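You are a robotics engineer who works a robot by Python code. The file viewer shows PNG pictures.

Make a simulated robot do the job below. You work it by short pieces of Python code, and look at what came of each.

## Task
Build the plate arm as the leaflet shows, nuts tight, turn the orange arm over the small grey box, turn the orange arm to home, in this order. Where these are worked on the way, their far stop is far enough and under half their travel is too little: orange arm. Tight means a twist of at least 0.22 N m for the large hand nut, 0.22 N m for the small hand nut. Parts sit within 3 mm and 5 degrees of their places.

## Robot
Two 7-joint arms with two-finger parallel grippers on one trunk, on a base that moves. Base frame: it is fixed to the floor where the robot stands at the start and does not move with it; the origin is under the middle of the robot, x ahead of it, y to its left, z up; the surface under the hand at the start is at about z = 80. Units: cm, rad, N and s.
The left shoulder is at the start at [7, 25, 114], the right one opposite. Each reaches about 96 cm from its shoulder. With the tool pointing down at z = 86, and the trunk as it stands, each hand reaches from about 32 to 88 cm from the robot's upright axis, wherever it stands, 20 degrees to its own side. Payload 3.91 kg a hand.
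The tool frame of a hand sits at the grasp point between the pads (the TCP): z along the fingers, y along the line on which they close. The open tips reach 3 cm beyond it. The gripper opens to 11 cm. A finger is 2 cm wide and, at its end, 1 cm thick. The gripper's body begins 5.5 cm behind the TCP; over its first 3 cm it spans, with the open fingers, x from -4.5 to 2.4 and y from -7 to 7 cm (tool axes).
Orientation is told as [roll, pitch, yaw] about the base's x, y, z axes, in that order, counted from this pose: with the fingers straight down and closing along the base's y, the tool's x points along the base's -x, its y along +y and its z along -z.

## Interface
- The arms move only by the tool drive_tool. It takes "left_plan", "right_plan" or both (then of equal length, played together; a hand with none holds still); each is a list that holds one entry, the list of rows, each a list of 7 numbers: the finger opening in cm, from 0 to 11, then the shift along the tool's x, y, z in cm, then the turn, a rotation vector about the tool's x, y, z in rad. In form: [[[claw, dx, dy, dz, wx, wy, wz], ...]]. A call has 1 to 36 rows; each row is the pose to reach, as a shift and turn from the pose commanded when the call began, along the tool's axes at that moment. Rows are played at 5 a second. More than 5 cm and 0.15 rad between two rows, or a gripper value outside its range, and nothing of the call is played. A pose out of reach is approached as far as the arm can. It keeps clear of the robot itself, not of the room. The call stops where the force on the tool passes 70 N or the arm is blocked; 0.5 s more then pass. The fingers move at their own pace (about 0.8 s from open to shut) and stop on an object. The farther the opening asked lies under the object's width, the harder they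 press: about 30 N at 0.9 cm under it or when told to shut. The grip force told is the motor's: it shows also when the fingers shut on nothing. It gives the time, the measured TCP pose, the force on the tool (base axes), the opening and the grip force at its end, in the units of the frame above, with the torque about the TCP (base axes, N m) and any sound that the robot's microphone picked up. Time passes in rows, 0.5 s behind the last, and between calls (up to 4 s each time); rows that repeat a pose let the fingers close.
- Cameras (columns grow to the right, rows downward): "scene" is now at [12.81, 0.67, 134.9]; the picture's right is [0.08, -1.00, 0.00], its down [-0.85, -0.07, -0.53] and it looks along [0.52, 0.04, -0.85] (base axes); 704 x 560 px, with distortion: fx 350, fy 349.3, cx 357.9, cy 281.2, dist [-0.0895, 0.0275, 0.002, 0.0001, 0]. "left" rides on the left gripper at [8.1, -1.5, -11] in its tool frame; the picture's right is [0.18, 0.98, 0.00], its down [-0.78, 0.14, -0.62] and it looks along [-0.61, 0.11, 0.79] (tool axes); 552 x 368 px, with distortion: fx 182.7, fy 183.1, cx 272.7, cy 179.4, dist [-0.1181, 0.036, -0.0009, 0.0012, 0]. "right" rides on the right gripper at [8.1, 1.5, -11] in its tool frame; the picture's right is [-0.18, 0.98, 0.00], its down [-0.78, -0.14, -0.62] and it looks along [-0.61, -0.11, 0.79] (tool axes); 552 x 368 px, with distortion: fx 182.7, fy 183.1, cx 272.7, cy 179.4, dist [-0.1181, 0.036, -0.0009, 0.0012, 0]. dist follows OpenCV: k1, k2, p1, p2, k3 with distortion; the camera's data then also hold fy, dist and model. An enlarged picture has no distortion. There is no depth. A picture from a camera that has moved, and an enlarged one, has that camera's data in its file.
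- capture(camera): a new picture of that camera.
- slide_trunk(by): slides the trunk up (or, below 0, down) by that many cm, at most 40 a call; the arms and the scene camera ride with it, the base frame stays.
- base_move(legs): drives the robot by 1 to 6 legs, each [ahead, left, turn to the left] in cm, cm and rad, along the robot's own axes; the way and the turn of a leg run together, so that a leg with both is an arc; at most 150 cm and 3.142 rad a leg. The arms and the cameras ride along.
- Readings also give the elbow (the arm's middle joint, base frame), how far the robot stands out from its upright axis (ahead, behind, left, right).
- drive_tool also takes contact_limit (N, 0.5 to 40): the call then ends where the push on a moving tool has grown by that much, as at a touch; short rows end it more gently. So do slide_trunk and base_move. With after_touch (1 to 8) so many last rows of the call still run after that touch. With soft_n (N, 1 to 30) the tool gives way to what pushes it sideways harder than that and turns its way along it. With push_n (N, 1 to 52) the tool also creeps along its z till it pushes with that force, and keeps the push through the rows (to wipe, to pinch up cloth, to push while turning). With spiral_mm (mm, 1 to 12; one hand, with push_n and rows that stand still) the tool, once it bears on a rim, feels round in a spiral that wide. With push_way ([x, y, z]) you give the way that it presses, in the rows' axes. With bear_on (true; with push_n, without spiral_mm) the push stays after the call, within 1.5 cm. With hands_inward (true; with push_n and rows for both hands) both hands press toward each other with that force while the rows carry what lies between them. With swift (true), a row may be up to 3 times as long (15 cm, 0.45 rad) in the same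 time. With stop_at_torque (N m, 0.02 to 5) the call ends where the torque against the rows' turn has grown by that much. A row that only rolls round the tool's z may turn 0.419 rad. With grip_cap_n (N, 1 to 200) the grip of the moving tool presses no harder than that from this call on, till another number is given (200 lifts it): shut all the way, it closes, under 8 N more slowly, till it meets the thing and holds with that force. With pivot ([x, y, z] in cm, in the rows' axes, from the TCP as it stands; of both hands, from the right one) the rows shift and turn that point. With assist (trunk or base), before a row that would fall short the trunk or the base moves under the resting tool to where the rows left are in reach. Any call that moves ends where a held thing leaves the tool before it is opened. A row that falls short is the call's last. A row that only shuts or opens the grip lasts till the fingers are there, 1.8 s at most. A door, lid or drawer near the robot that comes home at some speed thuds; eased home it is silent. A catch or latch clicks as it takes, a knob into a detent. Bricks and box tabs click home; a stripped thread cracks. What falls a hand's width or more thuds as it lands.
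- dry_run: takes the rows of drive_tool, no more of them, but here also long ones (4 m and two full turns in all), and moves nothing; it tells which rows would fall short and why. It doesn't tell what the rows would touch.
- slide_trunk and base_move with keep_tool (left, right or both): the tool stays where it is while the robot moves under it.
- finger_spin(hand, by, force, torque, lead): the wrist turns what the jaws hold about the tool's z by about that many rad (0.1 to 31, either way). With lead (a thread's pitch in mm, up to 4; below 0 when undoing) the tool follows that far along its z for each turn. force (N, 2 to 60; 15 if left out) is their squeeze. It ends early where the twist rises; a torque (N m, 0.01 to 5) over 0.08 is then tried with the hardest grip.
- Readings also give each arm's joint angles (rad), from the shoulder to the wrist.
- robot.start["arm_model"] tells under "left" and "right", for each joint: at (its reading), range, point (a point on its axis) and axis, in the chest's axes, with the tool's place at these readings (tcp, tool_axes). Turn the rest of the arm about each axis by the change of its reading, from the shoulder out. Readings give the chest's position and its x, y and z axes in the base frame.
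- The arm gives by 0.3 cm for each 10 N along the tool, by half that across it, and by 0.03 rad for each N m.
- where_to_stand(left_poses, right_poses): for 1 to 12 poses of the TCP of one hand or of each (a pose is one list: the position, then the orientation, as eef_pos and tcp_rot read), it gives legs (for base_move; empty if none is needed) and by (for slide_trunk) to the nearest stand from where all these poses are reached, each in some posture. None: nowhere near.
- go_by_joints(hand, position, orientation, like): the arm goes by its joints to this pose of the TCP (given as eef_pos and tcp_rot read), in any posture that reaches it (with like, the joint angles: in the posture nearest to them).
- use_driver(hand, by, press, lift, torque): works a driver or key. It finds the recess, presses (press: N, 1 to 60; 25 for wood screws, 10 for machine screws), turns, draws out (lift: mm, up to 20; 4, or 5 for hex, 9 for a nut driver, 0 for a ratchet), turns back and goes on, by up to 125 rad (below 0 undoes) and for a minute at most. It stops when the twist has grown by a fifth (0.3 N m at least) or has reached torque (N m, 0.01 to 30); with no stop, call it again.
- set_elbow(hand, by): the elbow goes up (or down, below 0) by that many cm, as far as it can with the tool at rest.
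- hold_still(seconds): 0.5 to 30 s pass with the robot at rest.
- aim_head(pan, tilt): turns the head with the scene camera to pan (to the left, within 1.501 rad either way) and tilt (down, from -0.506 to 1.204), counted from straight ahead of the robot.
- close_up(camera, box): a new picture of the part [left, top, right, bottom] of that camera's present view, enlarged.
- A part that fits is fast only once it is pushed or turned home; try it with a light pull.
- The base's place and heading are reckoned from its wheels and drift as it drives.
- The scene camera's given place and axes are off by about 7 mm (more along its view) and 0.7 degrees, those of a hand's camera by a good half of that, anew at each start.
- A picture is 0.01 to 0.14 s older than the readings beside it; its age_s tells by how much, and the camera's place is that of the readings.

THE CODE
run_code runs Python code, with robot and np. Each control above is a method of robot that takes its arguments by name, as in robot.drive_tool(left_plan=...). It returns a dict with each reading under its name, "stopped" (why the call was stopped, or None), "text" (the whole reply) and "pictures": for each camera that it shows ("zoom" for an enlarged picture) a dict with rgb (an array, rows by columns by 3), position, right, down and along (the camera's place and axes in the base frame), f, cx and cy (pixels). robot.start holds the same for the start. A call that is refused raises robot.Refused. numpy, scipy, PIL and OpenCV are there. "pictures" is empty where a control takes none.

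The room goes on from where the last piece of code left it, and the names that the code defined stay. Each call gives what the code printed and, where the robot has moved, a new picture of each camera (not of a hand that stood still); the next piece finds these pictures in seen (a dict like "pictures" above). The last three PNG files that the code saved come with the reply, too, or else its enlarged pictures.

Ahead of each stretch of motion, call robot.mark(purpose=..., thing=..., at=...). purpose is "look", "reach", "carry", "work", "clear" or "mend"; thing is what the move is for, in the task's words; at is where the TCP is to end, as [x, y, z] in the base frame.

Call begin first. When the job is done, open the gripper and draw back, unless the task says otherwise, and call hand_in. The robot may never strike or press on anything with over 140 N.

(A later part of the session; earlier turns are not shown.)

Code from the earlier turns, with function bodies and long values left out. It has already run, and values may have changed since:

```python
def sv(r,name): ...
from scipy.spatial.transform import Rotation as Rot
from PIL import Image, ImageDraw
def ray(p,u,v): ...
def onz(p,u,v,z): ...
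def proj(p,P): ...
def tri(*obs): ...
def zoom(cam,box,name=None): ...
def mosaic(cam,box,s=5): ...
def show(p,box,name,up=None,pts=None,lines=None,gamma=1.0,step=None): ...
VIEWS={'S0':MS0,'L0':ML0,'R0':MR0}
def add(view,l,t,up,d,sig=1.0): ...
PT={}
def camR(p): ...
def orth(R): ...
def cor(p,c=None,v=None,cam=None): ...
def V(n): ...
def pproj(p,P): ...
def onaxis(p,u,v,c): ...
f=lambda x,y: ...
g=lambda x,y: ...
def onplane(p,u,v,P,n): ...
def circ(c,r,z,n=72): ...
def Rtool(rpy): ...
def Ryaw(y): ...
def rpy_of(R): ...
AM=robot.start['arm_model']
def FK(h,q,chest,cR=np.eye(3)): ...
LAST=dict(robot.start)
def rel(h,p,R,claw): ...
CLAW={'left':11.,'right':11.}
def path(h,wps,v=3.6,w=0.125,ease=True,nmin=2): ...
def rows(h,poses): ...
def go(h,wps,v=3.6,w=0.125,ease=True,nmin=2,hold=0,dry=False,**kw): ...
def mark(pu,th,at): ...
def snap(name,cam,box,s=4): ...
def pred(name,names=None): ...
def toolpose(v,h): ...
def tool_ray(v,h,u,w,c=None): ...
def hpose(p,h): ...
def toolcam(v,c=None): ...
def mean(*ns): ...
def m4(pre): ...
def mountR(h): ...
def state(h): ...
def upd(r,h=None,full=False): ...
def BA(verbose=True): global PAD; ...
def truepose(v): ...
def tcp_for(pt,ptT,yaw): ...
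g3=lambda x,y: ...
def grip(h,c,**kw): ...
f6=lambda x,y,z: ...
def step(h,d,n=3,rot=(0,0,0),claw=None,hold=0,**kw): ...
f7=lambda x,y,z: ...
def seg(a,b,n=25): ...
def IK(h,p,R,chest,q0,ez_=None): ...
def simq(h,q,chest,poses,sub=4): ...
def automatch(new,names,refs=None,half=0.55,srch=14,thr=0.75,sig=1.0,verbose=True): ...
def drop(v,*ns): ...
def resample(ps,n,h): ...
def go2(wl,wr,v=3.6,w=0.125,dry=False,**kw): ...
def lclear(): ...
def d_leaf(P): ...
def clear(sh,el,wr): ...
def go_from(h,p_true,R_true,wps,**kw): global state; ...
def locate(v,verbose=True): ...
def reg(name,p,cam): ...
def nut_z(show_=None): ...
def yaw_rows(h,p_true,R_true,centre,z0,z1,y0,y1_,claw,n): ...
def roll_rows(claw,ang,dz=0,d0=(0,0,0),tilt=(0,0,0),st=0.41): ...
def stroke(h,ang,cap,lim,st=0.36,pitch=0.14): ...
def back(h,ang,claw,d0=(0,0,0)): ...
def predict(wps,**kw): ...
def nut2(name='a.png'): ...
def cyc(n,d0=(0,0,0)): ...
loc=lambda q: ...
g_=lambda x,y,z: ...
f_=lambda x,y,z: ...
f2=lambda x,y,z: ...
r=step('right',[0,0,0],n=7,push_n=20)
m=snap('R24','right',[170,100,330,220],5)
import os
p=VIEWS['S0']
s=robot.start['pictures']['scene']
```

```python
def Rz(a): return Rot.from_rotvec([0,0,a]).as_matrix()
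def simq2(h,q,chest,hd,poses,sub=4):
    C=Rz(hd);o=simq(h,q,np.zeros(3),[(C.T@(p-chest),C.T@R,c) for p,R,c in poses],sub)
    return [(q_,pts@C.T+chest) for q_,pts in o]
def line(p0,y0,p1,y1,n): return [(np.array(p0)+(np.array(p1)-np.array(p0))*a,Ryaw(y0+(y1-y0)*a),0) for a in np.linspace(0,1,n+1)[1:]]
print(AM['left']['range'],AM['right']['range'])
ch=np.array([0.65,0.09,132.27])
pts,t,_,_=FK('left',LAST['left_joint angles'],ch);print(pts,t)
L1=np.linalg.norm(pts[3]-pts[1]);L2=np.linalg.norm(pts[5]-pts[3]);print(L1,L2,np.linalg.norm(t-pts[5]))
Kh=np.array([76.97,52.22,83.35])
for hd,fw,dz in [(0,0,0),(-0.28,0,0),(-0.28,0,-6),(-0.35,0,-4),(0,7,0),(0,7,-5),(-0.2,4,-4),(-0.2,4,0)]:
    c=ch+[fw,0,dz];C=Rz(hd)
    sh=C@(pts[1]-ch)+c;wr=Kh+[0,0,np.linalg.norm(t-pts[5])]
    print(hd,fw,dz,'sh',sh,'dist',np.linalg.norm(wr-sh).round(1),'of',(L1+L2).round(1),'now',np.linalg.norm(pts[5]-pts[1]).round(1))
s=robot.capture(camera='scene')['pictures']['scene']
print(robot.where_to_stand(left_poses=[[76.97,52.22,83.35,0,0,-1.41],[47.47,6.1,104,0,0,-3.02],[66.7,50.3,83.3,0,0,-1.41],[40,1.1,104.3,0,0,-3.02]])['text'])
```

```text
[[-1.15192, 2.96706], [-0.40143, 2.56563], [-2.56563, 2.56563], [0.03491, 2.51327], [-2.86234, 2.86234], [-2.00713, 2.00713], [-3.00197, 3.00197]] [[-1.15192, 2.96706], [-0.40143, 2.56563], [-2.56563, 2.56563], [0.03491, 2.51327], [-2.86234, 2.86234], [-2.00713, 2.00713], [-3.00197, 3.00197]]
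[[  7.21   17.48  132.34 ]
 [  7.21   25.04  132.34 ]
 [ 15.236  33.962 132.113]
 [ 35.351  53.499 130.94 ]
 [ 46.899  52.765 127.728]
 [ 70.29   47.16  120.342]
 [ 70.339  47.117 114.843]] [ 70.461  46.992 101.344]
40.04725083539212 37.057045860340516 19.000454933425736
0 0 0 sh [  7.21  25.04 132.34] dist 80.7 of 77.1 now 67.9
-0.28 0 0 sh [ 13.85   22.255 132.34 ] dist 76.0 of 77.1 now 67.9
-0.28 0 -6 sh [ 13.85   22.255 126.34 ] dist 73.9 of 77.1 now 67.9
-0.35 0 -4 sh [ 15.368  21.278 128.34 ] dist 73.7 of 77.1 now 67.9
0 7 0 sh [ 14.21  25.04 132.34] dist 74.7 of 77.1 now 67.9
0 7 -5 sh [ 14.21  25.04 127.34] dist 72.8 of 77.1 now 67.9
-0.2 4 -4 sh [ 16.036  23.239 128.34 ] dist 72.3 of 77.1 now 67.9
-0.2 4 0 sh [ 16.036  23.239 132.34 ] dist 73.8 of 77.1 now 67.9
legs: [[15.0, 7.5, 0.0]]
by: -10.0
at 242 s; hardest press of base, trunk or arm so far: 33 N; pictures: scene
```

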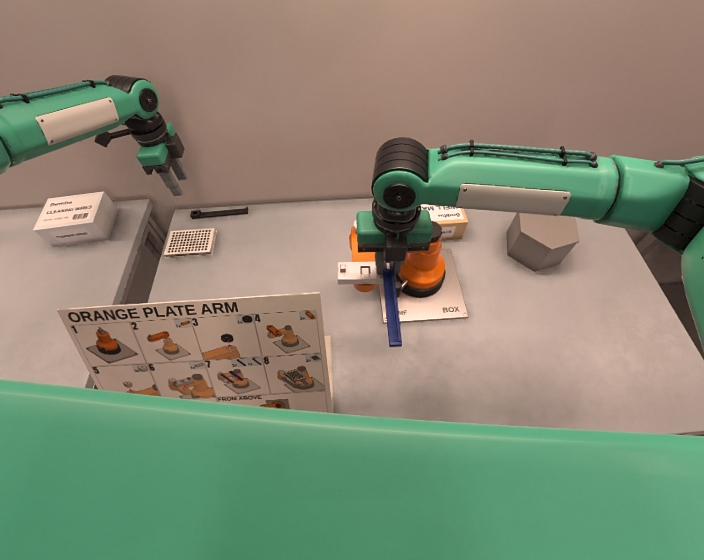

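```python
p=VIEWS['S0']
for uv in [(3600,1800),(3000,1825)]: print(onz(p,*uv,80.05))
print({k:robot.start[k] for k in robot.start if k not in('pictures','text','arm_model')})
import json,glob
L=[]
for f in sorted(glob.glob('pics/*_left.json')+glob.glob('pics/*_right.json')):
    j=json.load(open(f))
    if not L or np.linalg.norm(np.array(j['position'])-L[-1][1])>6: L.append((f,np.array(j['position']),np.array(j['along'])))
L=[l for l in L if l[2][0]<-0.3]
print(len(L));
for l in L: print(l)
ims=[np.array(Image.open(l[0][:-4]+'png'))[...,:3] for l in L[:6]]
while len(ims)<6: ims.append(ims[-1])
Image.fromarray(np.vstack([np.hstack(ims[:2]),np.hstack(ims[2:4]),np.hstack(ims[4:6])])).save('a.png')
Image.fromarray(robot.capture(camera='left')['pictures']['left']['rgb']).resize((1104,736),Image.BICUBIC).save('b.png')
```

```text
[ 24.131 -46.618  80.05 ]
[ 22.01  -29.197  80.05 ]
{'stopped': None, 'time': 0.0, 'left_eef_pos': [62.26, 33.96, 109.65], 'left_tcp_rot': [0.0, 0.001, 0.0], 'left_wrist_force': [-0.2, -0.5, 0.8], 'left_wrist_torque': [0.01, 0.02, -0.01], 'left_width': 11.03, 'left_gripper_force': 0.1, 'left_joint angles': [1.51, 0.846, -1.082, 1.567, 1.522, -2.012, 0.698], 'left_elbow': [34.76, 53.83, 113.1], 'right_eef_pos': [39.77, -14.82, 107.53], 'right_tcp_rot': [-0.002, 0.003, -0.002], 'right_wrist_force': [0.3, -0.1, 0.1], 'right_wrist_torque': [0.0, 0.02, -0.03], 'right_width': 10.99, 'right_gripper_force': 0.0, 'right_joint angles': [1.566, 0.716, -1.154, 2.274, 1.841, -1.887, 1.6], 'right_elbow': [38.12, -49.85, 114.69], 'trunk travel left (down, up)': [-57.5, 36.5], 'robot x, y, heading': [0.31, -0.13, -0.002], 'stands out': [68.0, 29.0, 62.3, 57.8], 'chest position': [0.42, 0.07, 113.95], 'chest axes': [[1.0, 0.0, -0.0039], [0.0, 1.0, -0.0005], [0.0039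, 0.0005, 1.0]], 'head pan, tilt': [0.084, 1.014]}
61
('pics/432_left.json', array([ 67.66, -14.37, 111.32]), array([-0.532,  0.312, -0.787]))
('pics/435_left.json', array([ 67.66, -14.37, 111.32]), array([-0.532,  0.312, -0.787]))
('pics/440_left.json', array([ 68.7 ,  -9.2 , 111.13]), array([-0.614, -0.079, -0.786]))
('pics/443_left.json', array([ 68.7 ,  -9.2 , 111.13]), array([-0.614, -0.079, -0.786]))
('pics/445_left.json', array([ 68.72,  -9.63, 111.13]), array([-0.617, -0.044, -0.786]))
('pics/447_left.json', array([ 68.72,  -9.63, 111.13]), array([-0.617, -0.044, -0.786]))
('pics/449_left.json', array([ 68.79, -10.15, 111.06]), array([-0.619, -0.005, -0.785]))
('pics/451_left.json', array([ 68.79, -10.15, 111.06]), array([-0.619, -0.005, -0.785]))
('pics/453_left.json', array([ 68.75, -10.56, 111.15]), array([-0.619,  0.029, -0.785]))
('pics/459_left.json', array([ 68.75, -10.56, 111.15]), array([-0.619,  0.029, -0.785]))
('pics/460_left.json', array([ 68.75, -10.56, 111.15]), array([-0.619,  0.029, -0.785]))
('pics/464_left.json', array([ 68.79, -10.87, 110.97]), array([-0.619,  0.036, -0.784]))
('pics/466_left.json', array([ 68.79, -10.87, 110.97]), array([-0.619,  0.036, -0.784]))
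('pics/503_left.json', array([ 60.66,   5.36, 115.94]), array([-0.585, -0.202, -0.786]))
('pics/509_left.json', array([ 60.66,   5.36, 115.94]), array([-0.585, -0.202, -0.786]))
('pics/511_left.json', array([ 60.95,   5.61, 113.44]), array([-0.587, -0.198, -0.785]))
('pics/517_left.json', array([ 60.95,   5.61, 113.44]), array([-0.587, -0.198, -0.785]))
('pics/519_left.json', array([ 60.97,   5.43, 113.12]), array([-0.586, -0.198, -0.786]))
('pics/526_left.json', array([ 60.97,   5.43, 113.12]), array([-0.586, -0.198, -0.786]))
('pics/528_left.json', array([ 60.84,   5.39, 111.01]), array([-0.579, -0.193, -0.792]))
('pics/535_left.json', array([ 60.84,   5.39, 111.01]), array([-0.579, -0.193, -0.792]))
('pics/537_left.json', array([ 60.85,   5.46, 111.1 ]), array([-0.58 , -0.188, -0.793]))
('pics/539_left.json', array([ 60.85,   5.46, 111.1 ]), array([-0.58 , -0.188, -0.793]))
('pics/575_right.json', array([ 62.94,  -2.86, 120.37]), array([-0.317,  0.52 , -0.793]))
('pics/592_right.json', array([ 62.94,  -2.86, 120.37]), array([-0.317,  0.52 , -0.793]))
('pics/599_right.json', array([ 63.11,  -3.37, 115.37]), array([-0.325,  0.526, -0.786]))
('pics/616_right.json', array([ 63.11,  -3.37, 115.37]), array([-0.325,  0.526, -0.786]))
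('pics/619_right.json', array([ 63.17,  -3.55, 115.04]), array([-0.326,  0.525, -0.786]))
('pics/621_right.json', array([ 63.17,  -3.55, 115.04]), array([-0.326,  0.525, -0.786]))
('pics/636_right.json', array([ 63.06,  -3.42, 114.08]), array([-0.326,  0.527, -0.785]))
('pics/638_right.json', array([ 63.06,  -3.42, 114.08]), array([-0.326,  0.527, -0.785]))
('pics/646_right.json', array([ 65.77,   7.63, 113.89]), array([-0.536, -0.307, -0.787]))
('pics/652_right.json', array([ 65.84,   7.75, 113.88]), array([-0.534, -0.309, -0.787]))
('pics/662_right.json', array([ 65.81,   7.68, 113.8 ]), array([-0.536, -0.308, -0.786]))
('pics/668_right.json', array([ 65.77,   7.65, 113.64]), array([-0.535, -0.303, -0.788]))
('pics/674_right.json', array([ 65.76,   7.9 , 113.57]), array([-0.535, -0.311, -0.785]))
('pics/677_right.json', array([ 66.83,   3.92, 113.47]), array([-0.615, -0.027, -0.788]))
('pics/681_right.json', array([ 66.83,   3.92, 113.47]), array([-0.615, -0.027, -0.788]))
('pics/684_right.json', array([ 66.99,   3.07, 113.47]), array([-0.614,  0.038, -0.789]))
('pics/687_right.json', array([ 66.82,   2.08, 113.61]), array([-0.604,  0.113, -0.789]))
('pics/690_right.json', array([ 66.67,   1.57, 113.47]), array([-0.598,  0.144, -0.789]))
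('pics/693_right.json', array([ 66.77,   1.16, 113.56]), array([-0.587,  0.182, -0.789]))
('pics/696_right.json', array([ 66.59,   0.69, 113.59]), array([-0.577,  0.213, -0.788]))
('pics/698_right.json', array([ 66.59,   0.69, 113.59]), array([-0.577,  0.213, -0.788]))
('pics/701_right.json', array([ 65.8 ,  -0.71, 113.57]), array([-0.528,  0.319, -0.787]))
('pics/703_right.json', array([ 65.8 ,  -0.71, 113.57]), array([-0.528,  0.319, -0.787]))
('pics/706_right.json', array([ 65.76,  -0.54, 113.43]), array([-0.525,  0.325, -0.787]))
('pics/710_right.json', array([ 64.76, -17.58, 111.31]), array([-0.321,  0.526, -0.787]))
('pics/723_right.json', array([ 64.76, -17.58, 111.31]), array([-0.321,  0.526, -0.787]))
('pics/726_right.json', array([ 64.84, -17.24, 111.32]), array([-0.322,  0.524, -0.788]))
('pics/890_right.json', array([ 56.22,  -2.5 , 118.46]), array([-0.615,  0.049, -0.787]))
('pics/901_right.json', array([ 56.22,  -2.5 , 118.46]), array([-0.615,  0.049, -0.787]))
('pics/904_right.json', array([ 56.31,  -2.43, 116.54]), array([-0.615,  0.038, -0.788]))
('pics/912_right.json', array([ 56.31,  -2.43, 116.54]), array([-0.615,  0.038, -0.788]))
('pics/917_right.json', array([ 56.28,  -2.29, 116.68]), array([-0.615,  0.038, -0.788]))
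('pics/922_right.json', array([ 56.28,  -2.29, 116.68]), array([-0.615,  0.038, -0.788]))
('pics/925_right.json', array([ 56.42,  -2.24, 115.18]), array([-0.615,  0.038, -0.788]))
('pics/930_right.json', array([ 56.42,  -2.24, 115.18]), array([-0.615,  0.038, -0.788]))
('pics/933_right.json', array([ 56.26,  -2.38, 115.  ]), array([-0.613,  0.044, -0.789]))
('pics/938_right.json', array([ 56.26,  -2.38, 115.  ]), array([-0.613,  0.044, -0.789]))
('pics/941_right.json', array([ 56.26,  -2.38, 115.  ]), array([-0.613,  0.044, -0.789]))
at 242 s; hardest press of base, trunk or arm so far: 33 N; pictures: a.png, b.png
```

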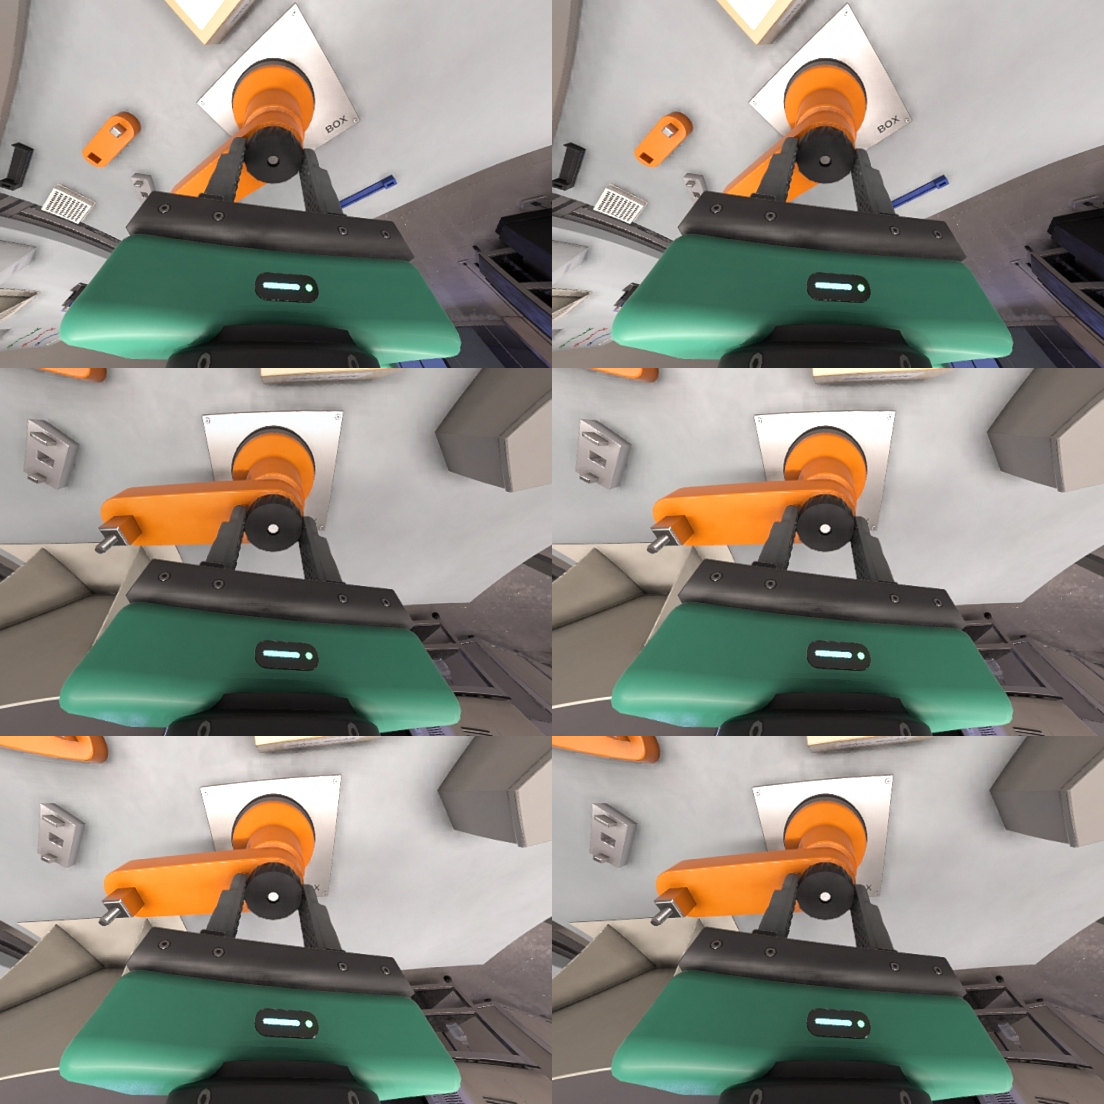

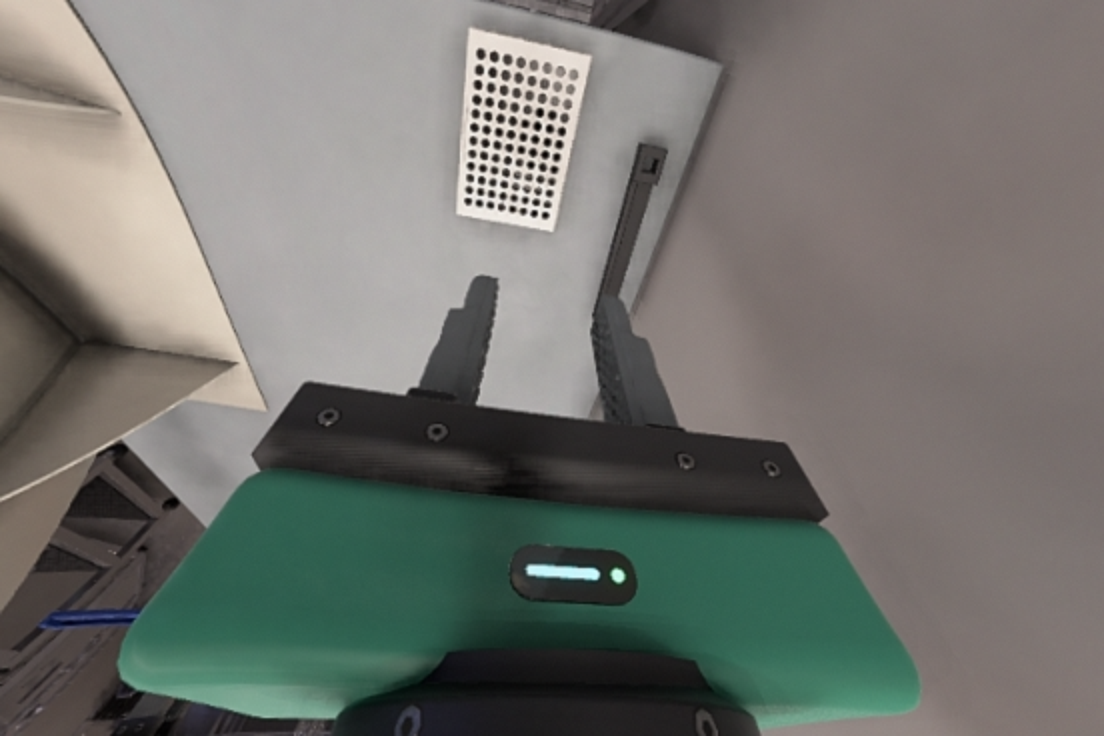

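```python
m=snap('L20','left',[240,0,420,200],4);show(m,[0,0,m['rgb'].shape[1],m['rgb'].shape[0]],'a.png',gamma=0.7)
m=snap('S20','scene',[90,150,290,330],5);show(m,[0,0,m['rgb'].shape[1],m['rgb'].shape[0]],'b.png',gamma=0.7)
p=VIEWS['L2'];show(p,[0,0,p['rgb'].shape[1],p['rgb'].shape[0]],'c.png',gamma=0.7)
print({k:PT[k] for k in PT if k[0] in 'KW' or k[0]=='w'})
```

```text
{'KFL': array([77.721, 53.642, 81.364]), 'KFR': array([78.159, 51.124, 81.362]), 'KNL': array([75.841, 53.301, 81.356]), 'KNR': array([76.237, 50.717, 81.368]), 'Kh': array([76.97 , 52.221, 81.364]), 'WcFL': array([69.996, 56.935, 81.346]), 'WcFR': array([71.806, 44.741, 81.343]), 'WcNL': array([61.985, 55.757, 81.34 ]), 'WcNR': array([63.779, 43.558, 81.334]), 'wFL': array([69.274, 55.607, 81.348]), 'wFR': array([70.726, 45.809, 81.346]), 'wNL': array([63.037, 54.705, 81.339]), 'wNR': array([64.483, 44.906, 81.34 ]), 'wnut': array([24.164, -4.682, 81.706])}
at 242 s; hardest press of base, trunk or arm so far: 33 N; pictures: a.png, b.png, c.png
```

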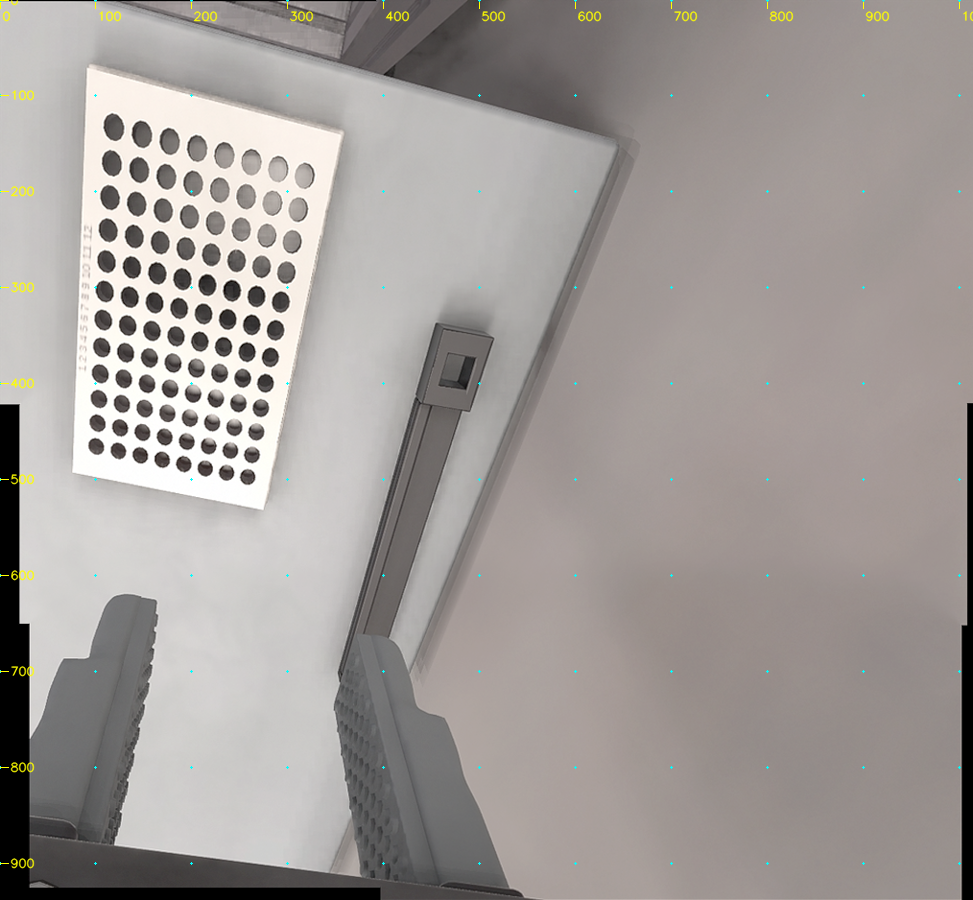

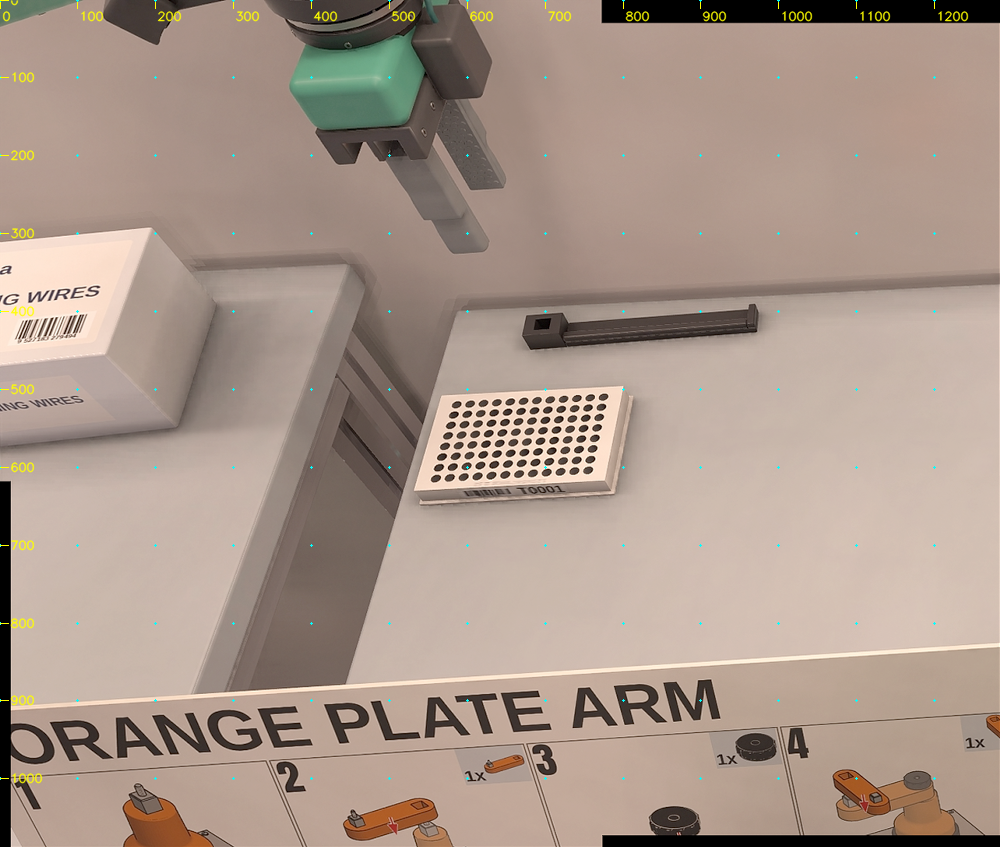

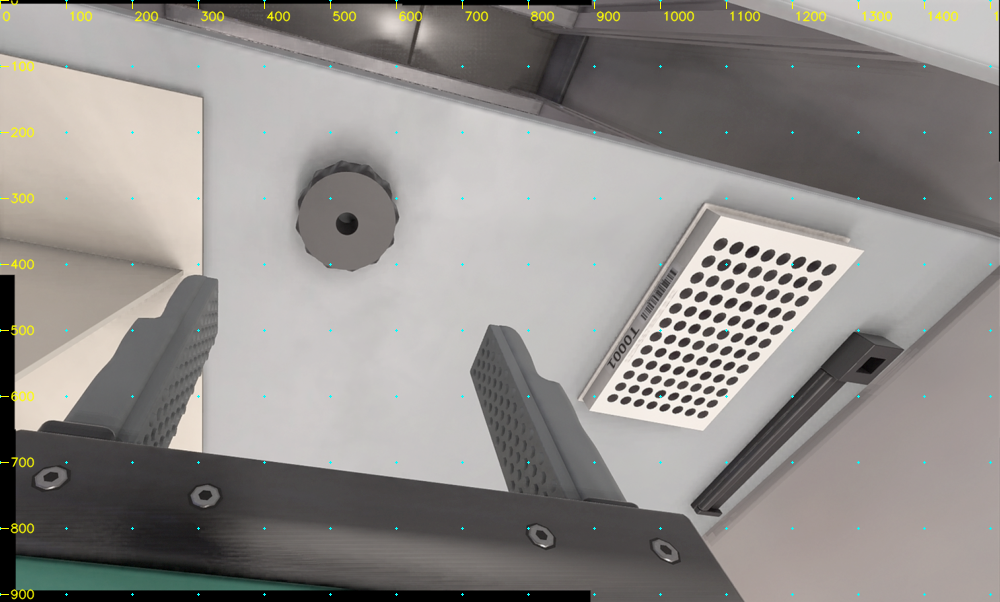

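```python
add('L20',0,0,1,{}) if False else None
p=V('L20');up=973/p['rgb'].shape[1];print(up)
for uv in [(617,142),(530,360),(412,672),(338,62),(457,370)]: print(uv,onz(p,uv[0]/up,uv[1]/up,80.05))
print(onz(p,457/up,370/up,81.36))
m=snap('L21','left',[200,0,380,50],6);show(m,[0,0,m['rgb'].shape[1],m['rgb'].shape[0]],'a.png',gamma=0.55)
m=snap('S21','scene',[610,220,704,330],6);show(m,[0,0,m['rgb'].shape[1],m['rgb'].shape[0]],'b.png',gamma=0.55)
show(VIEWS['L2'],[700,0,1514,400],'c.png',gamma=0.55)
```

```text
0.9586206896551724
(617, 142) [78.927 60.057 80.05 ]
(530, 360) [79.858 53.496 80.05 ]
(412, 672) [82.259 38.972 80.05 ]
(338, 62) [69.254 58.717 80.05 ]
(457, 370) [77.312 52.229 80.05 ]
[76.91  52.337 81.36 ]
at 242 s; hardest press of base, trunk or arm so far: 33 N; pictures: a.png, b.png, c.png
```

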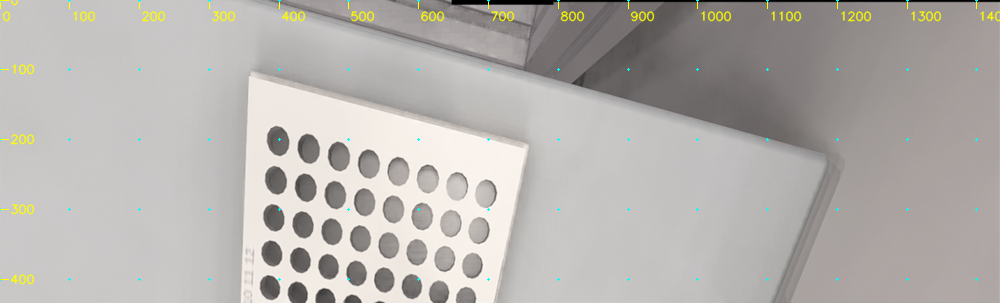

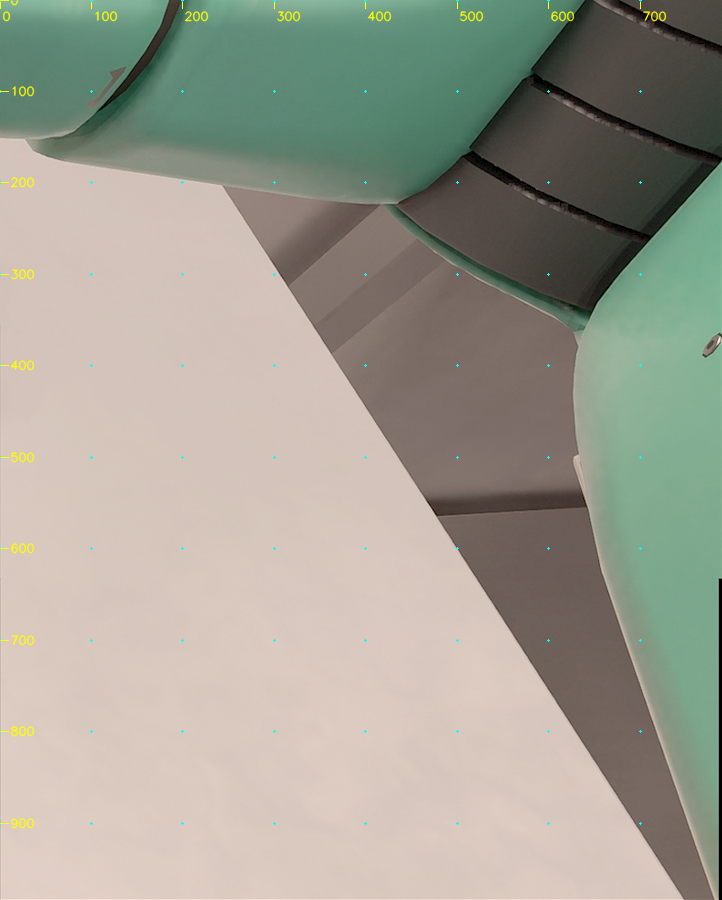

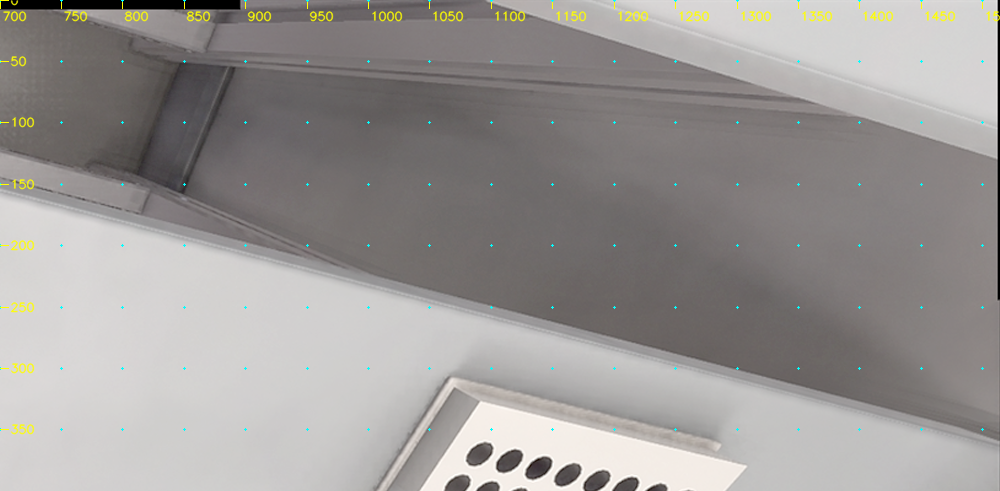

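```python
a8=np.radians(8.4);nW=np.array([np.cos(a8),np.sin(a8),0])
print('hole',PT['Kh']@nW,'edge',np.array([78.927,60.057,0])@nW,np.array([79.858,53.496,0])@nW,np.array([82.259,38.972,0])@nW)
show(VIEWS['L2'],[760,20,920,190],'a.png',gamma=0.5)
p=V('L2')
for uv in [(815,135),(842,60)]: print(uv,onz(p,*uv,0),onz(p,*uv,0)@nW)
for uv in [(845,145),(882,58),(852,150),(889,58)]: print(uv,[ (z,round(onz(p,*uv,z)@nW,1)) for z in (6,8,10,12)])
for v in ['L3','L4','L9','L10','L1','L0']:
    q=VIEWS[v];print(v,q['position'],pproj(V(v),np.array([[77,66,0],[77,66,10]])),q['rgb'].shape)
```

```text
hole 83.77292031798231 edge 86.85360587014254 86.81616766173309 87.06970062633675
(815, 135) [78.675 58.693  0.   ] 86.4051122100945
(842, 60) [77.401 66.017  0.   ] 86.2144663705873
(845, 145) [(6, np.float64(88.2)), (8, np.float64(87.4)), (10, np.float64(86.7)), (12, np.float64(85.9))]
(882, 58) [(6, np.float64(88.3)), (8, np.float64(87.6)), (10, np.float64(86.8)), (12, np.float64(86.1))]
(852, 150) [(6, np.float64(89.2)), (8, np.float64(88.4)), (10, np.float64(87.6)), (12, np.float64(86.9))]
(889, 58) [(6, np.float64(89.1)), (8, np.float64(88.3)), (10, np.float64(87.5)), (12, np.float64(86.8))]
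L3 [42.57 57.2  94.27] [[940.3   -80.468]
 [989.473 -74.542]] (915, 1045, 3)
L4 [42.51 57.07 94.26] [[ 951.961  -92.978]
 [1001.652  -87.396]] (1069, 1922, 3)
L9 [ 69.49  27.74 101.33] [[ 969.525 -408.883]
 [1003.023 -506.563]] (994, 1529, 3)
L10 [69.08 27.9  94.17] [[1559.045 -498.352]
 [1609.055 -636.418]] (903, 1822, 3)
L1 [ 54.27  32.5  138.7 ] [[1701.19   530.155]
 [1715.046  547.402]] (907, 2278, 3)
L0 [ 54.12  32.32 120.94] [[1377.619  449.554]
 [1391.837  467.232]] (905, 1910, 3)
at 242 s; hardest press of base, trunk or arm so far: 33 N; pictures: a.png
```

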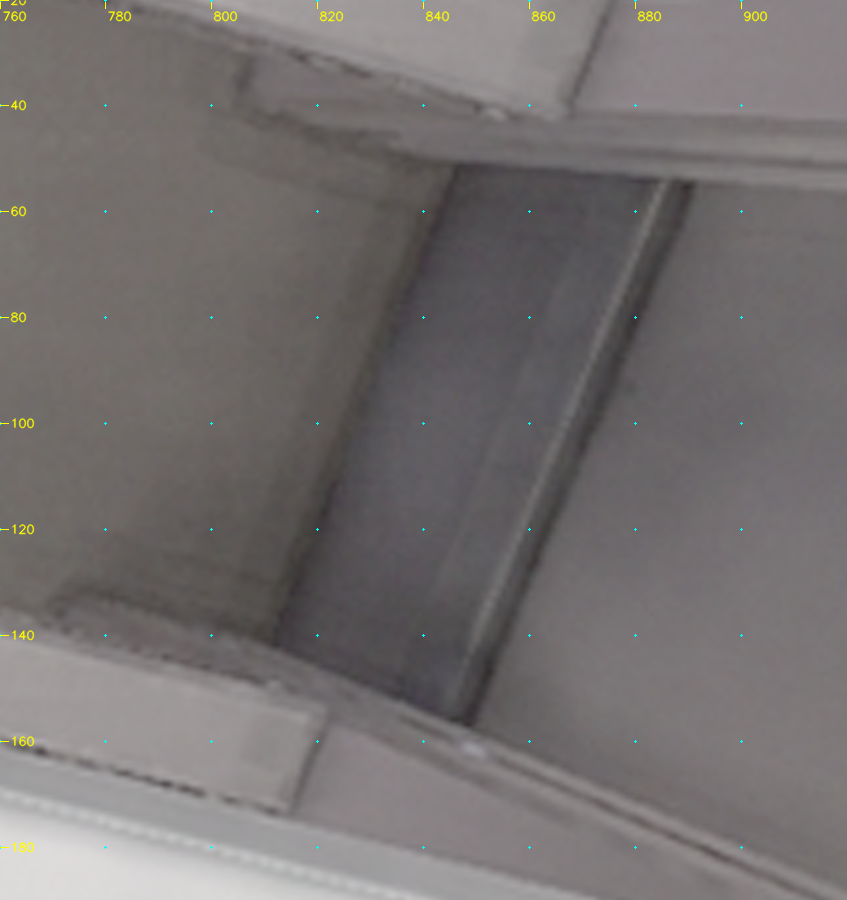

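```python
m=snap('L22','left',[40,100,480,368],2.2);show(m,[0,0,m['rgb'].shape[1],m['rgb'].shape[0]],'a.png',gamma=0.8);print(m['rgb'].shape)
m=snap('S22','scene',[185,195,255,230],6);show(m,[100,150,600,400],'b.png',gamma=0.5);print(m['rgb'].shape)
m=snap('S23','scene',[350,200,440,355],6);show(m,[0,0,m['rgb'].shape[1],m['rgb'].shape[0]],'c.png',gamma=0.6);print(m['rgb'].shape)
```

```text
(686, 1268, 3)
(580, 725, 3)
(1028, 693, 3)
at 242 s; hardest press of base, trunk or arm so far: 33 N; pictures: a.png, b.png, c.png
```

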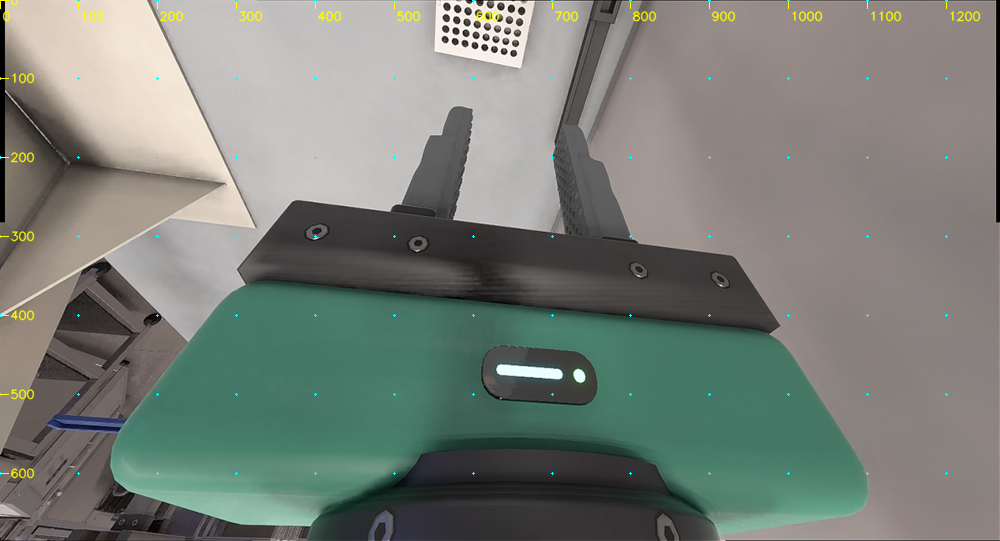

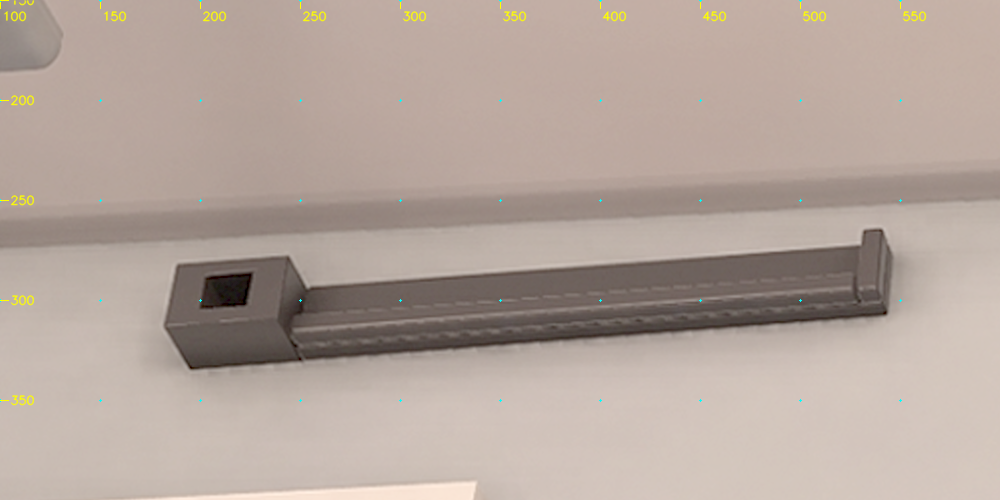

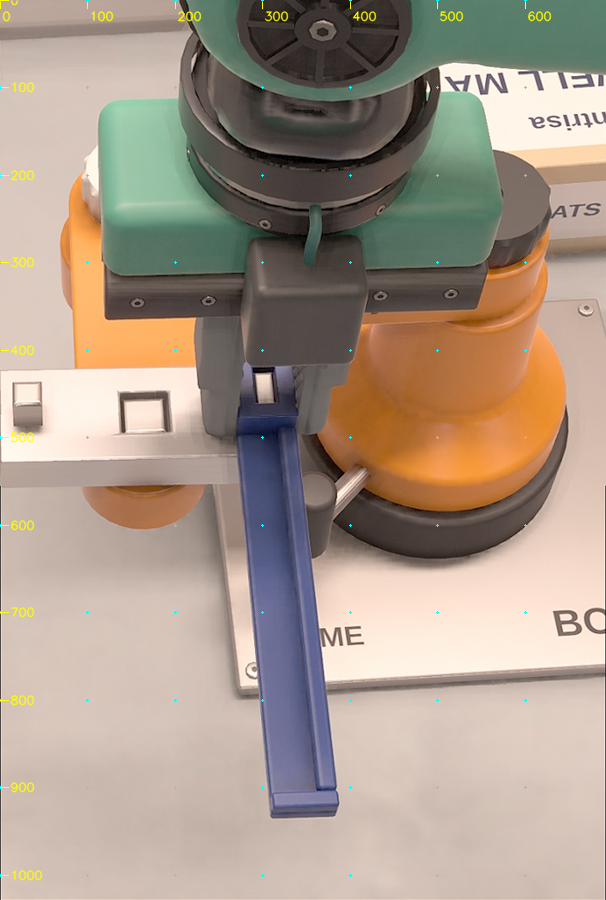

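```python
def onplane(p,u,v,P0,n):
    o,r=ray(p,u,v);return o+r*((np.array(P0)-o)@n)/(r@n)
t=toolcam('L22');k=1268/1000
for uv in [(293,202),(735,256)]: print('rail low',onz(t,uv[0]*k,uv[1]*k,-5.5))
for uv in [(293,202),(735,256),(237,270),(780,326),(112,450),(868,490),(235,290),(772,337)]: print(uv,onplane(t,uv[0]*k,uv[1]*k,[2.2,0,0],np.array([1.,0,0])))
for uv in [(452,107),(472,108),(558,125),(578,126),(428,137),(603,162),(402,205),(630,238)]: print('finger',uv,onplane(t,uv[0]*k,uv[1]*k,[1.0,0,0],np.array([1.,0,0])))
p=V('S22');P0=onz(p,196,333.5,80.05);print(P0,onz(p,542.5,306.5,80.05))
d=onz(p,542.5,306.5,80.05)-P0;d/=np.linalg.norm(d);n=np.array([-d[1],d[0],0]);print(np.degrees(np.arctan2(d[1],d[0])))
for uv in [(183,312),(250,329.5),(248,322),(246,314),(400,317.5),(400,311),(400,304),(539,295),(541,300)]: print(uv,onplane(p,*uv,P0,n))
for uv in [(400,281),(532,265)]: print('far',uv,onplane(p,*uv,P0+n*1.97,n))
show(VIEWS['S22'],[170,270,290,345],'a.png',gamma=0.45);show(VIEWS['S22'],[470,250,570,320],'b.png',gamma=0.45)
p=VIEWS['S0'];show(p,[2280,1370,2560,1540],'c.png',gamma=0.55)
```

```text
rail low [ 2.205 -5.529 -5.5  ]
rail low [ 2.28   5.498 -5.5  ]
(293, 202) [ 2.2   -5.532 -5.495]
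(735, 256) [ 2.2    5.597 -5.424]
(237, 270) [ 2.2   -5.547 -7.329]
(780, 326) [ 2.2    5.546 -7.333]
(112, 450) [ 2.2   -5.327 -9.865]
(868, 490) [ 2.2    5.153 -9.945]
(235, 290) [ 2.2   -5.335 -7.712]
(772, 337) [ 2.2    5.155 -7.607]
finger (452, 107) [ 1.    -3.137  2.761]
finger (472, 108) [ 1.    -2.234  2.995]
finger (558, 125) [1.    1.926 2.719]
finger (578, 126) [1.    2.962 2.96 ]
finger (428, 137) [ 1.    -3.632 -0.077]
finger (603, 162) [1.    3.587 0.077]
finger (402, 205) [ 1.    -3.569 -3.95 ]
finger (630, 238) [ 1.     3.532 -4.095]
[75.744 53.179 80.05 ] [78.642 37.546 80.05 ]
-79.49552445742151
(183, 312) [75.743 53.182 81.487]
(250, 329.5) [76.191 50.765 80.037]
(248, 322) [76.209 50.669 80.53 ]
(246, 314) [76.229 50.561 81.051]
(400, 317.5) [77.444 44.006 80.057]
(400, 311) [77.469 43.872 80.477]
(400, 304) [77.496 43.728 80.927]
(539, 295) [78.65  37.503 80.812]
(541, 300) [78.651 37.5   80.48 ]
far (400, 281) [79.368 44.437 80.433]
far (532, 265) [80.505 38.308 80.807]
at 242 s; hardest press of base, trunk or arm so far: 33 N; pictures: a.png, b.png, c.png
```

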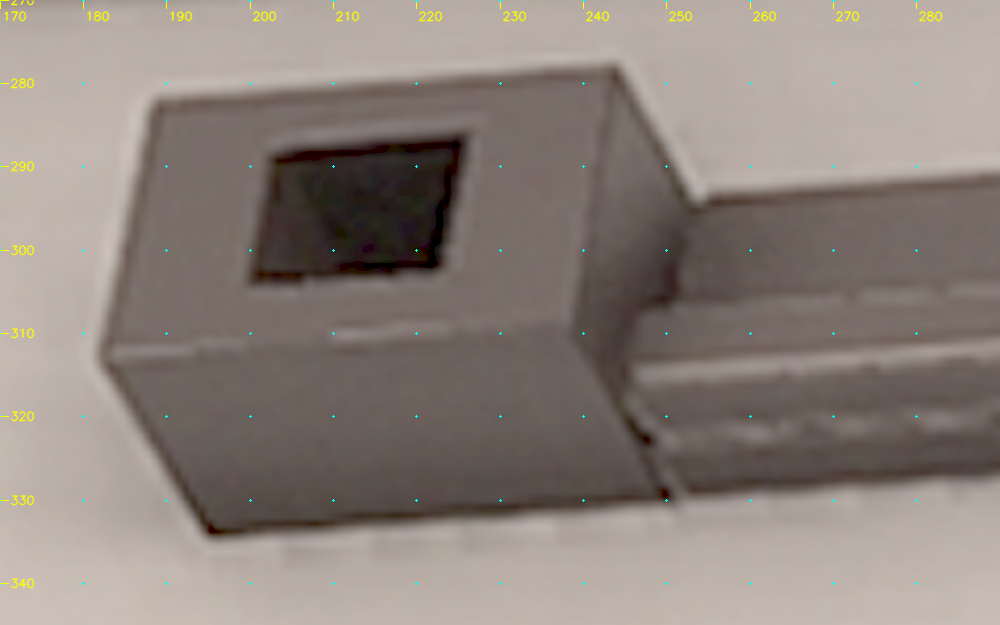

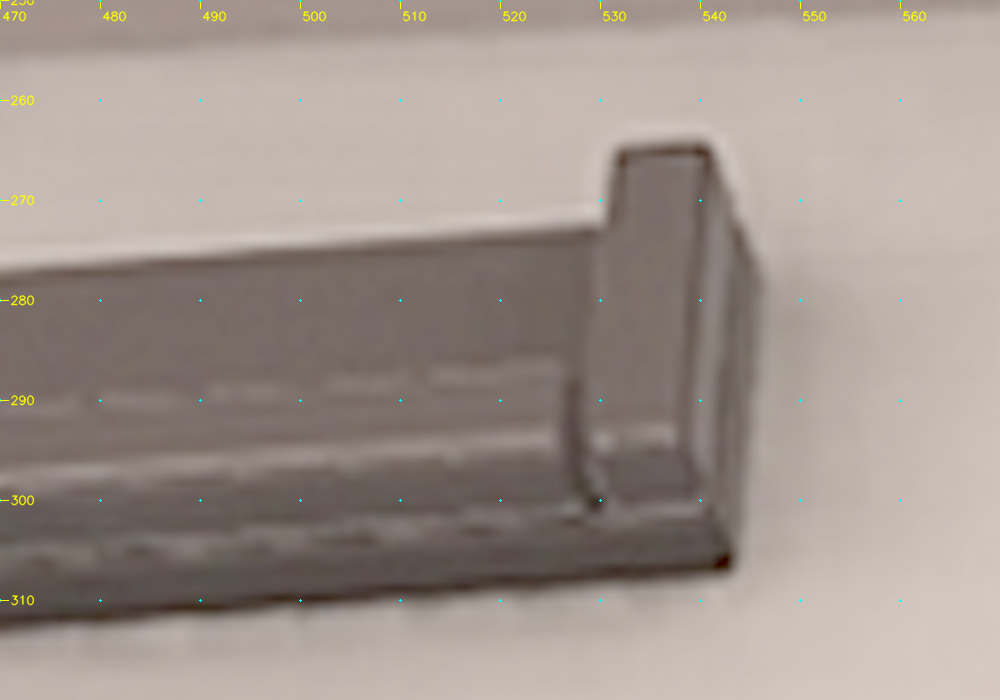

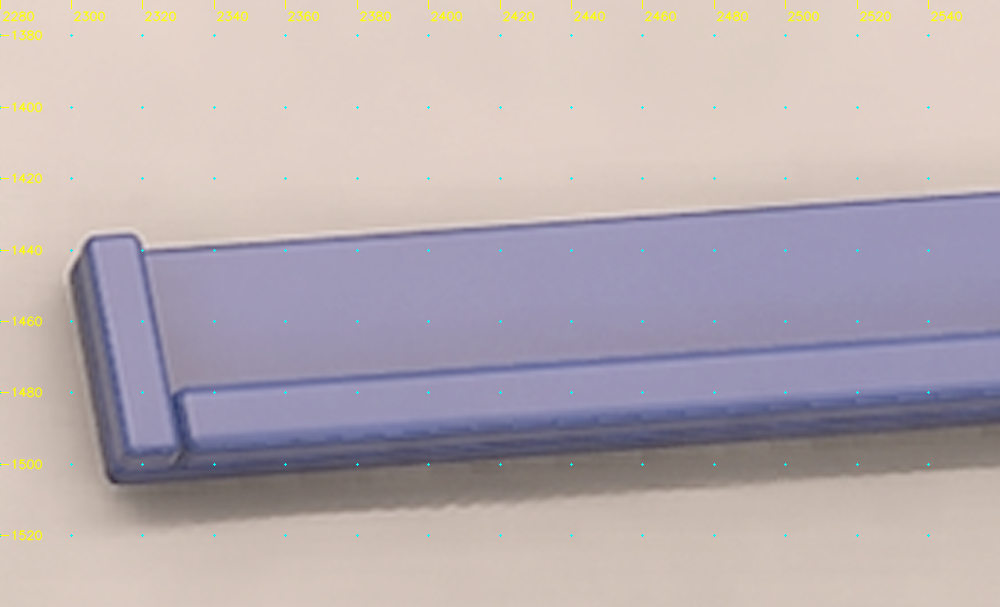

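```python
hd=-0.24;q0=np.array(LAST['right_joint angles']);ch=np.array([0.65,0.09,132.27])
aL=np.arctan2(3.55+10.27,58.75-60.62);print(np.degrees(aL))
S3=np.array([60.62,-10.27,0])
def linkpose(a,y0,z=97.9,r=7.3): return (S3+[r*np.cos(aL+a),r*np.sin(aL+a),z],Ryaw(y0+a),0)
for nm,y0,yp in [('A',aL-2*np.pi,-3.8),('B',aL-3*np.pi,-5.4)]:
    park=np.array([54,-22,112])
    o=simq2('right',q0,ch,0,line([48.1,-1.7,104],-3.02,[48.1,-1.7,109],-3.02,2)+line([48.1,-1.7,109],-3.02,park,yp,12))
    q=o[-1][0];pk=Rz(hd)@park
    o=simq2('right',q,ch,hd,line(pk,yp+hd,linkpose(0,y0,108)[0],y0,12)+[linkpose(0,y0)]+[linkpose(a,y0) for a in np.linspace(0,2.9,30)[1:]])
    print(nm,y0,'park q',q)
    for i in (12,20,28,33,37,41): print('  ',round((i-12)*0.1,1),o[i][0],o[i][1][3])
```

```text
97.70595515804342
A -4.577894690865792 park q [ 1.466  0.852 -1.48   1.94   1.514 -1.609 -1.399]
   0.0 [ 1.302  0.009 -1.61   1.254  1.331 -1.451 -0.68 ] [ 38.955 -33.374 121.786]
   0.8 [ 1.334  0.136 -1.677  1.493  1.349 -1.419 -1.359] [ 37.909 -38.377 122.922]
   1.6 [ 1.38   0.268 -1.734  1.605  1.379 -1.368 -2.174] [ 36.252 -43.353 124.721]
   2.1 [ 1.406  0.316 -1.758  1.581  1.411 -1.338 -2.747] [ 35.527 -45.116 125.743]
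   2.5 [ 1.475  0.308 -1.847  1.512  1.497 -1.264 -3.002] [ 35.997 -44.955 128.225]
   2.9 [ 1.513  0.27  -1.902  1.408  1.574 -1.222 -3.002] [ 36.802 -43.664 129.547]
B -7.719487344455585 park q [ 1.421  0.848 -1.423  1.939  1.495 -1.641  0.199]
   0.0 [ 1.233  0.008 -1.509  1.255  1.235 -1.523  2.441] [ 38.226 -33.186 119.338]
   0.8 [ 1.265  0.141 -1.588  1.493  1.277 -1.491  1.763] [ 37.188 -38.372 120.442]
   1.6 [ 1.317  0.275 -1.653  1.604  1.323 -1.432  0.953] [ 35.633 -43.477 122.492]
   2.1 [ 1.349  0.324 -1.682  1.581  1.359 -1.395  0.384] [ 35.003 -45.27  123.771]
   2.5 [ 1.37   0.328 -1.698  1.511  1.393 -1.372 -0.091] [ 35.079 -45.46  124.544]
   2.9 [ 1.385  0.299 -1.707  1.407  1.426 -1.357 -0.568] [ 35.74  -44.463 125.018]
at 242 s; hardest press of base, trunk or arm so far: 33 N; pictures: none, as the robot has not moved
```

```python
mark('clear','blue finger',[54,-22,112])
CLAW['right']=3.6
ps=path('right',[([48.1,-1.75,107.3],-3.03,3.6),([49.5,-7,110.5],-3.7,5),([54,-22,112],-5.4,7.5)],v=3.6,w=0.135)
rs=rows('right',ps)[0]
rs=[[0,0,0,-0.8,0,0,0],[3.6,0,0,-0.8,0,0,0]]+[[r[0],r[1],r[2],r[3]-0.8]+list(r[4:]) for r in rs]
print(len(rs));print(np.round(rs[:5],2),np.round(rs[-1],2))
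r=robot.drive_tool(right_plan=[rs]);CLAW['right']=7.5;upd(r,'right')
m=snap('S24','scene',[320,200,480,360],6);show(m,[0,0,m['rgb'].shape[1],m['rgb'].shape[0]],'a.png')
```

```text
23
[[ 0.    0.    0.   -0.8   0.    0.    0.  ]
 [ 3.6   0.    0.   -0.8   0.    0.    0.  ]
 [ 3.6   0.01 -0.04 -2.35 -0.   -0.    0.  ]
 [ 3.67  0.11  0.18 -5.03 -0.01 -0.    0.05]
 [ 3.95  0.26  1.17 -6.01 -0.01 -0.    0.17]] [ 7.5   3.52 20.7  -8.98 -0.01  0.01  2.38]
t 247.7 stopped: None | right [ 54.002 -21.913 112.176] [-0.007  0.009  0.882] F [-0.1, 0.1, 0.2] T [-0.03, -0.02, 0.01] w 7.48 g 0.0
   q [1.436, 0.848, -1.426, 1.95, 1.497, -1.649, 0.209] elbow [34.59, -53.91, 128.58] chest [0.49, 0.14, 132.23] read [53.96, -21.93, 111.99]
    right joints allow a turn about the tool's z of: [2.793, -3.142] / hardest press of base, trunk or arm so far: 33 N
at 248 s; hardest press of base, trunk or arm so far: 33 N; pictures: scene, right, a.png
```

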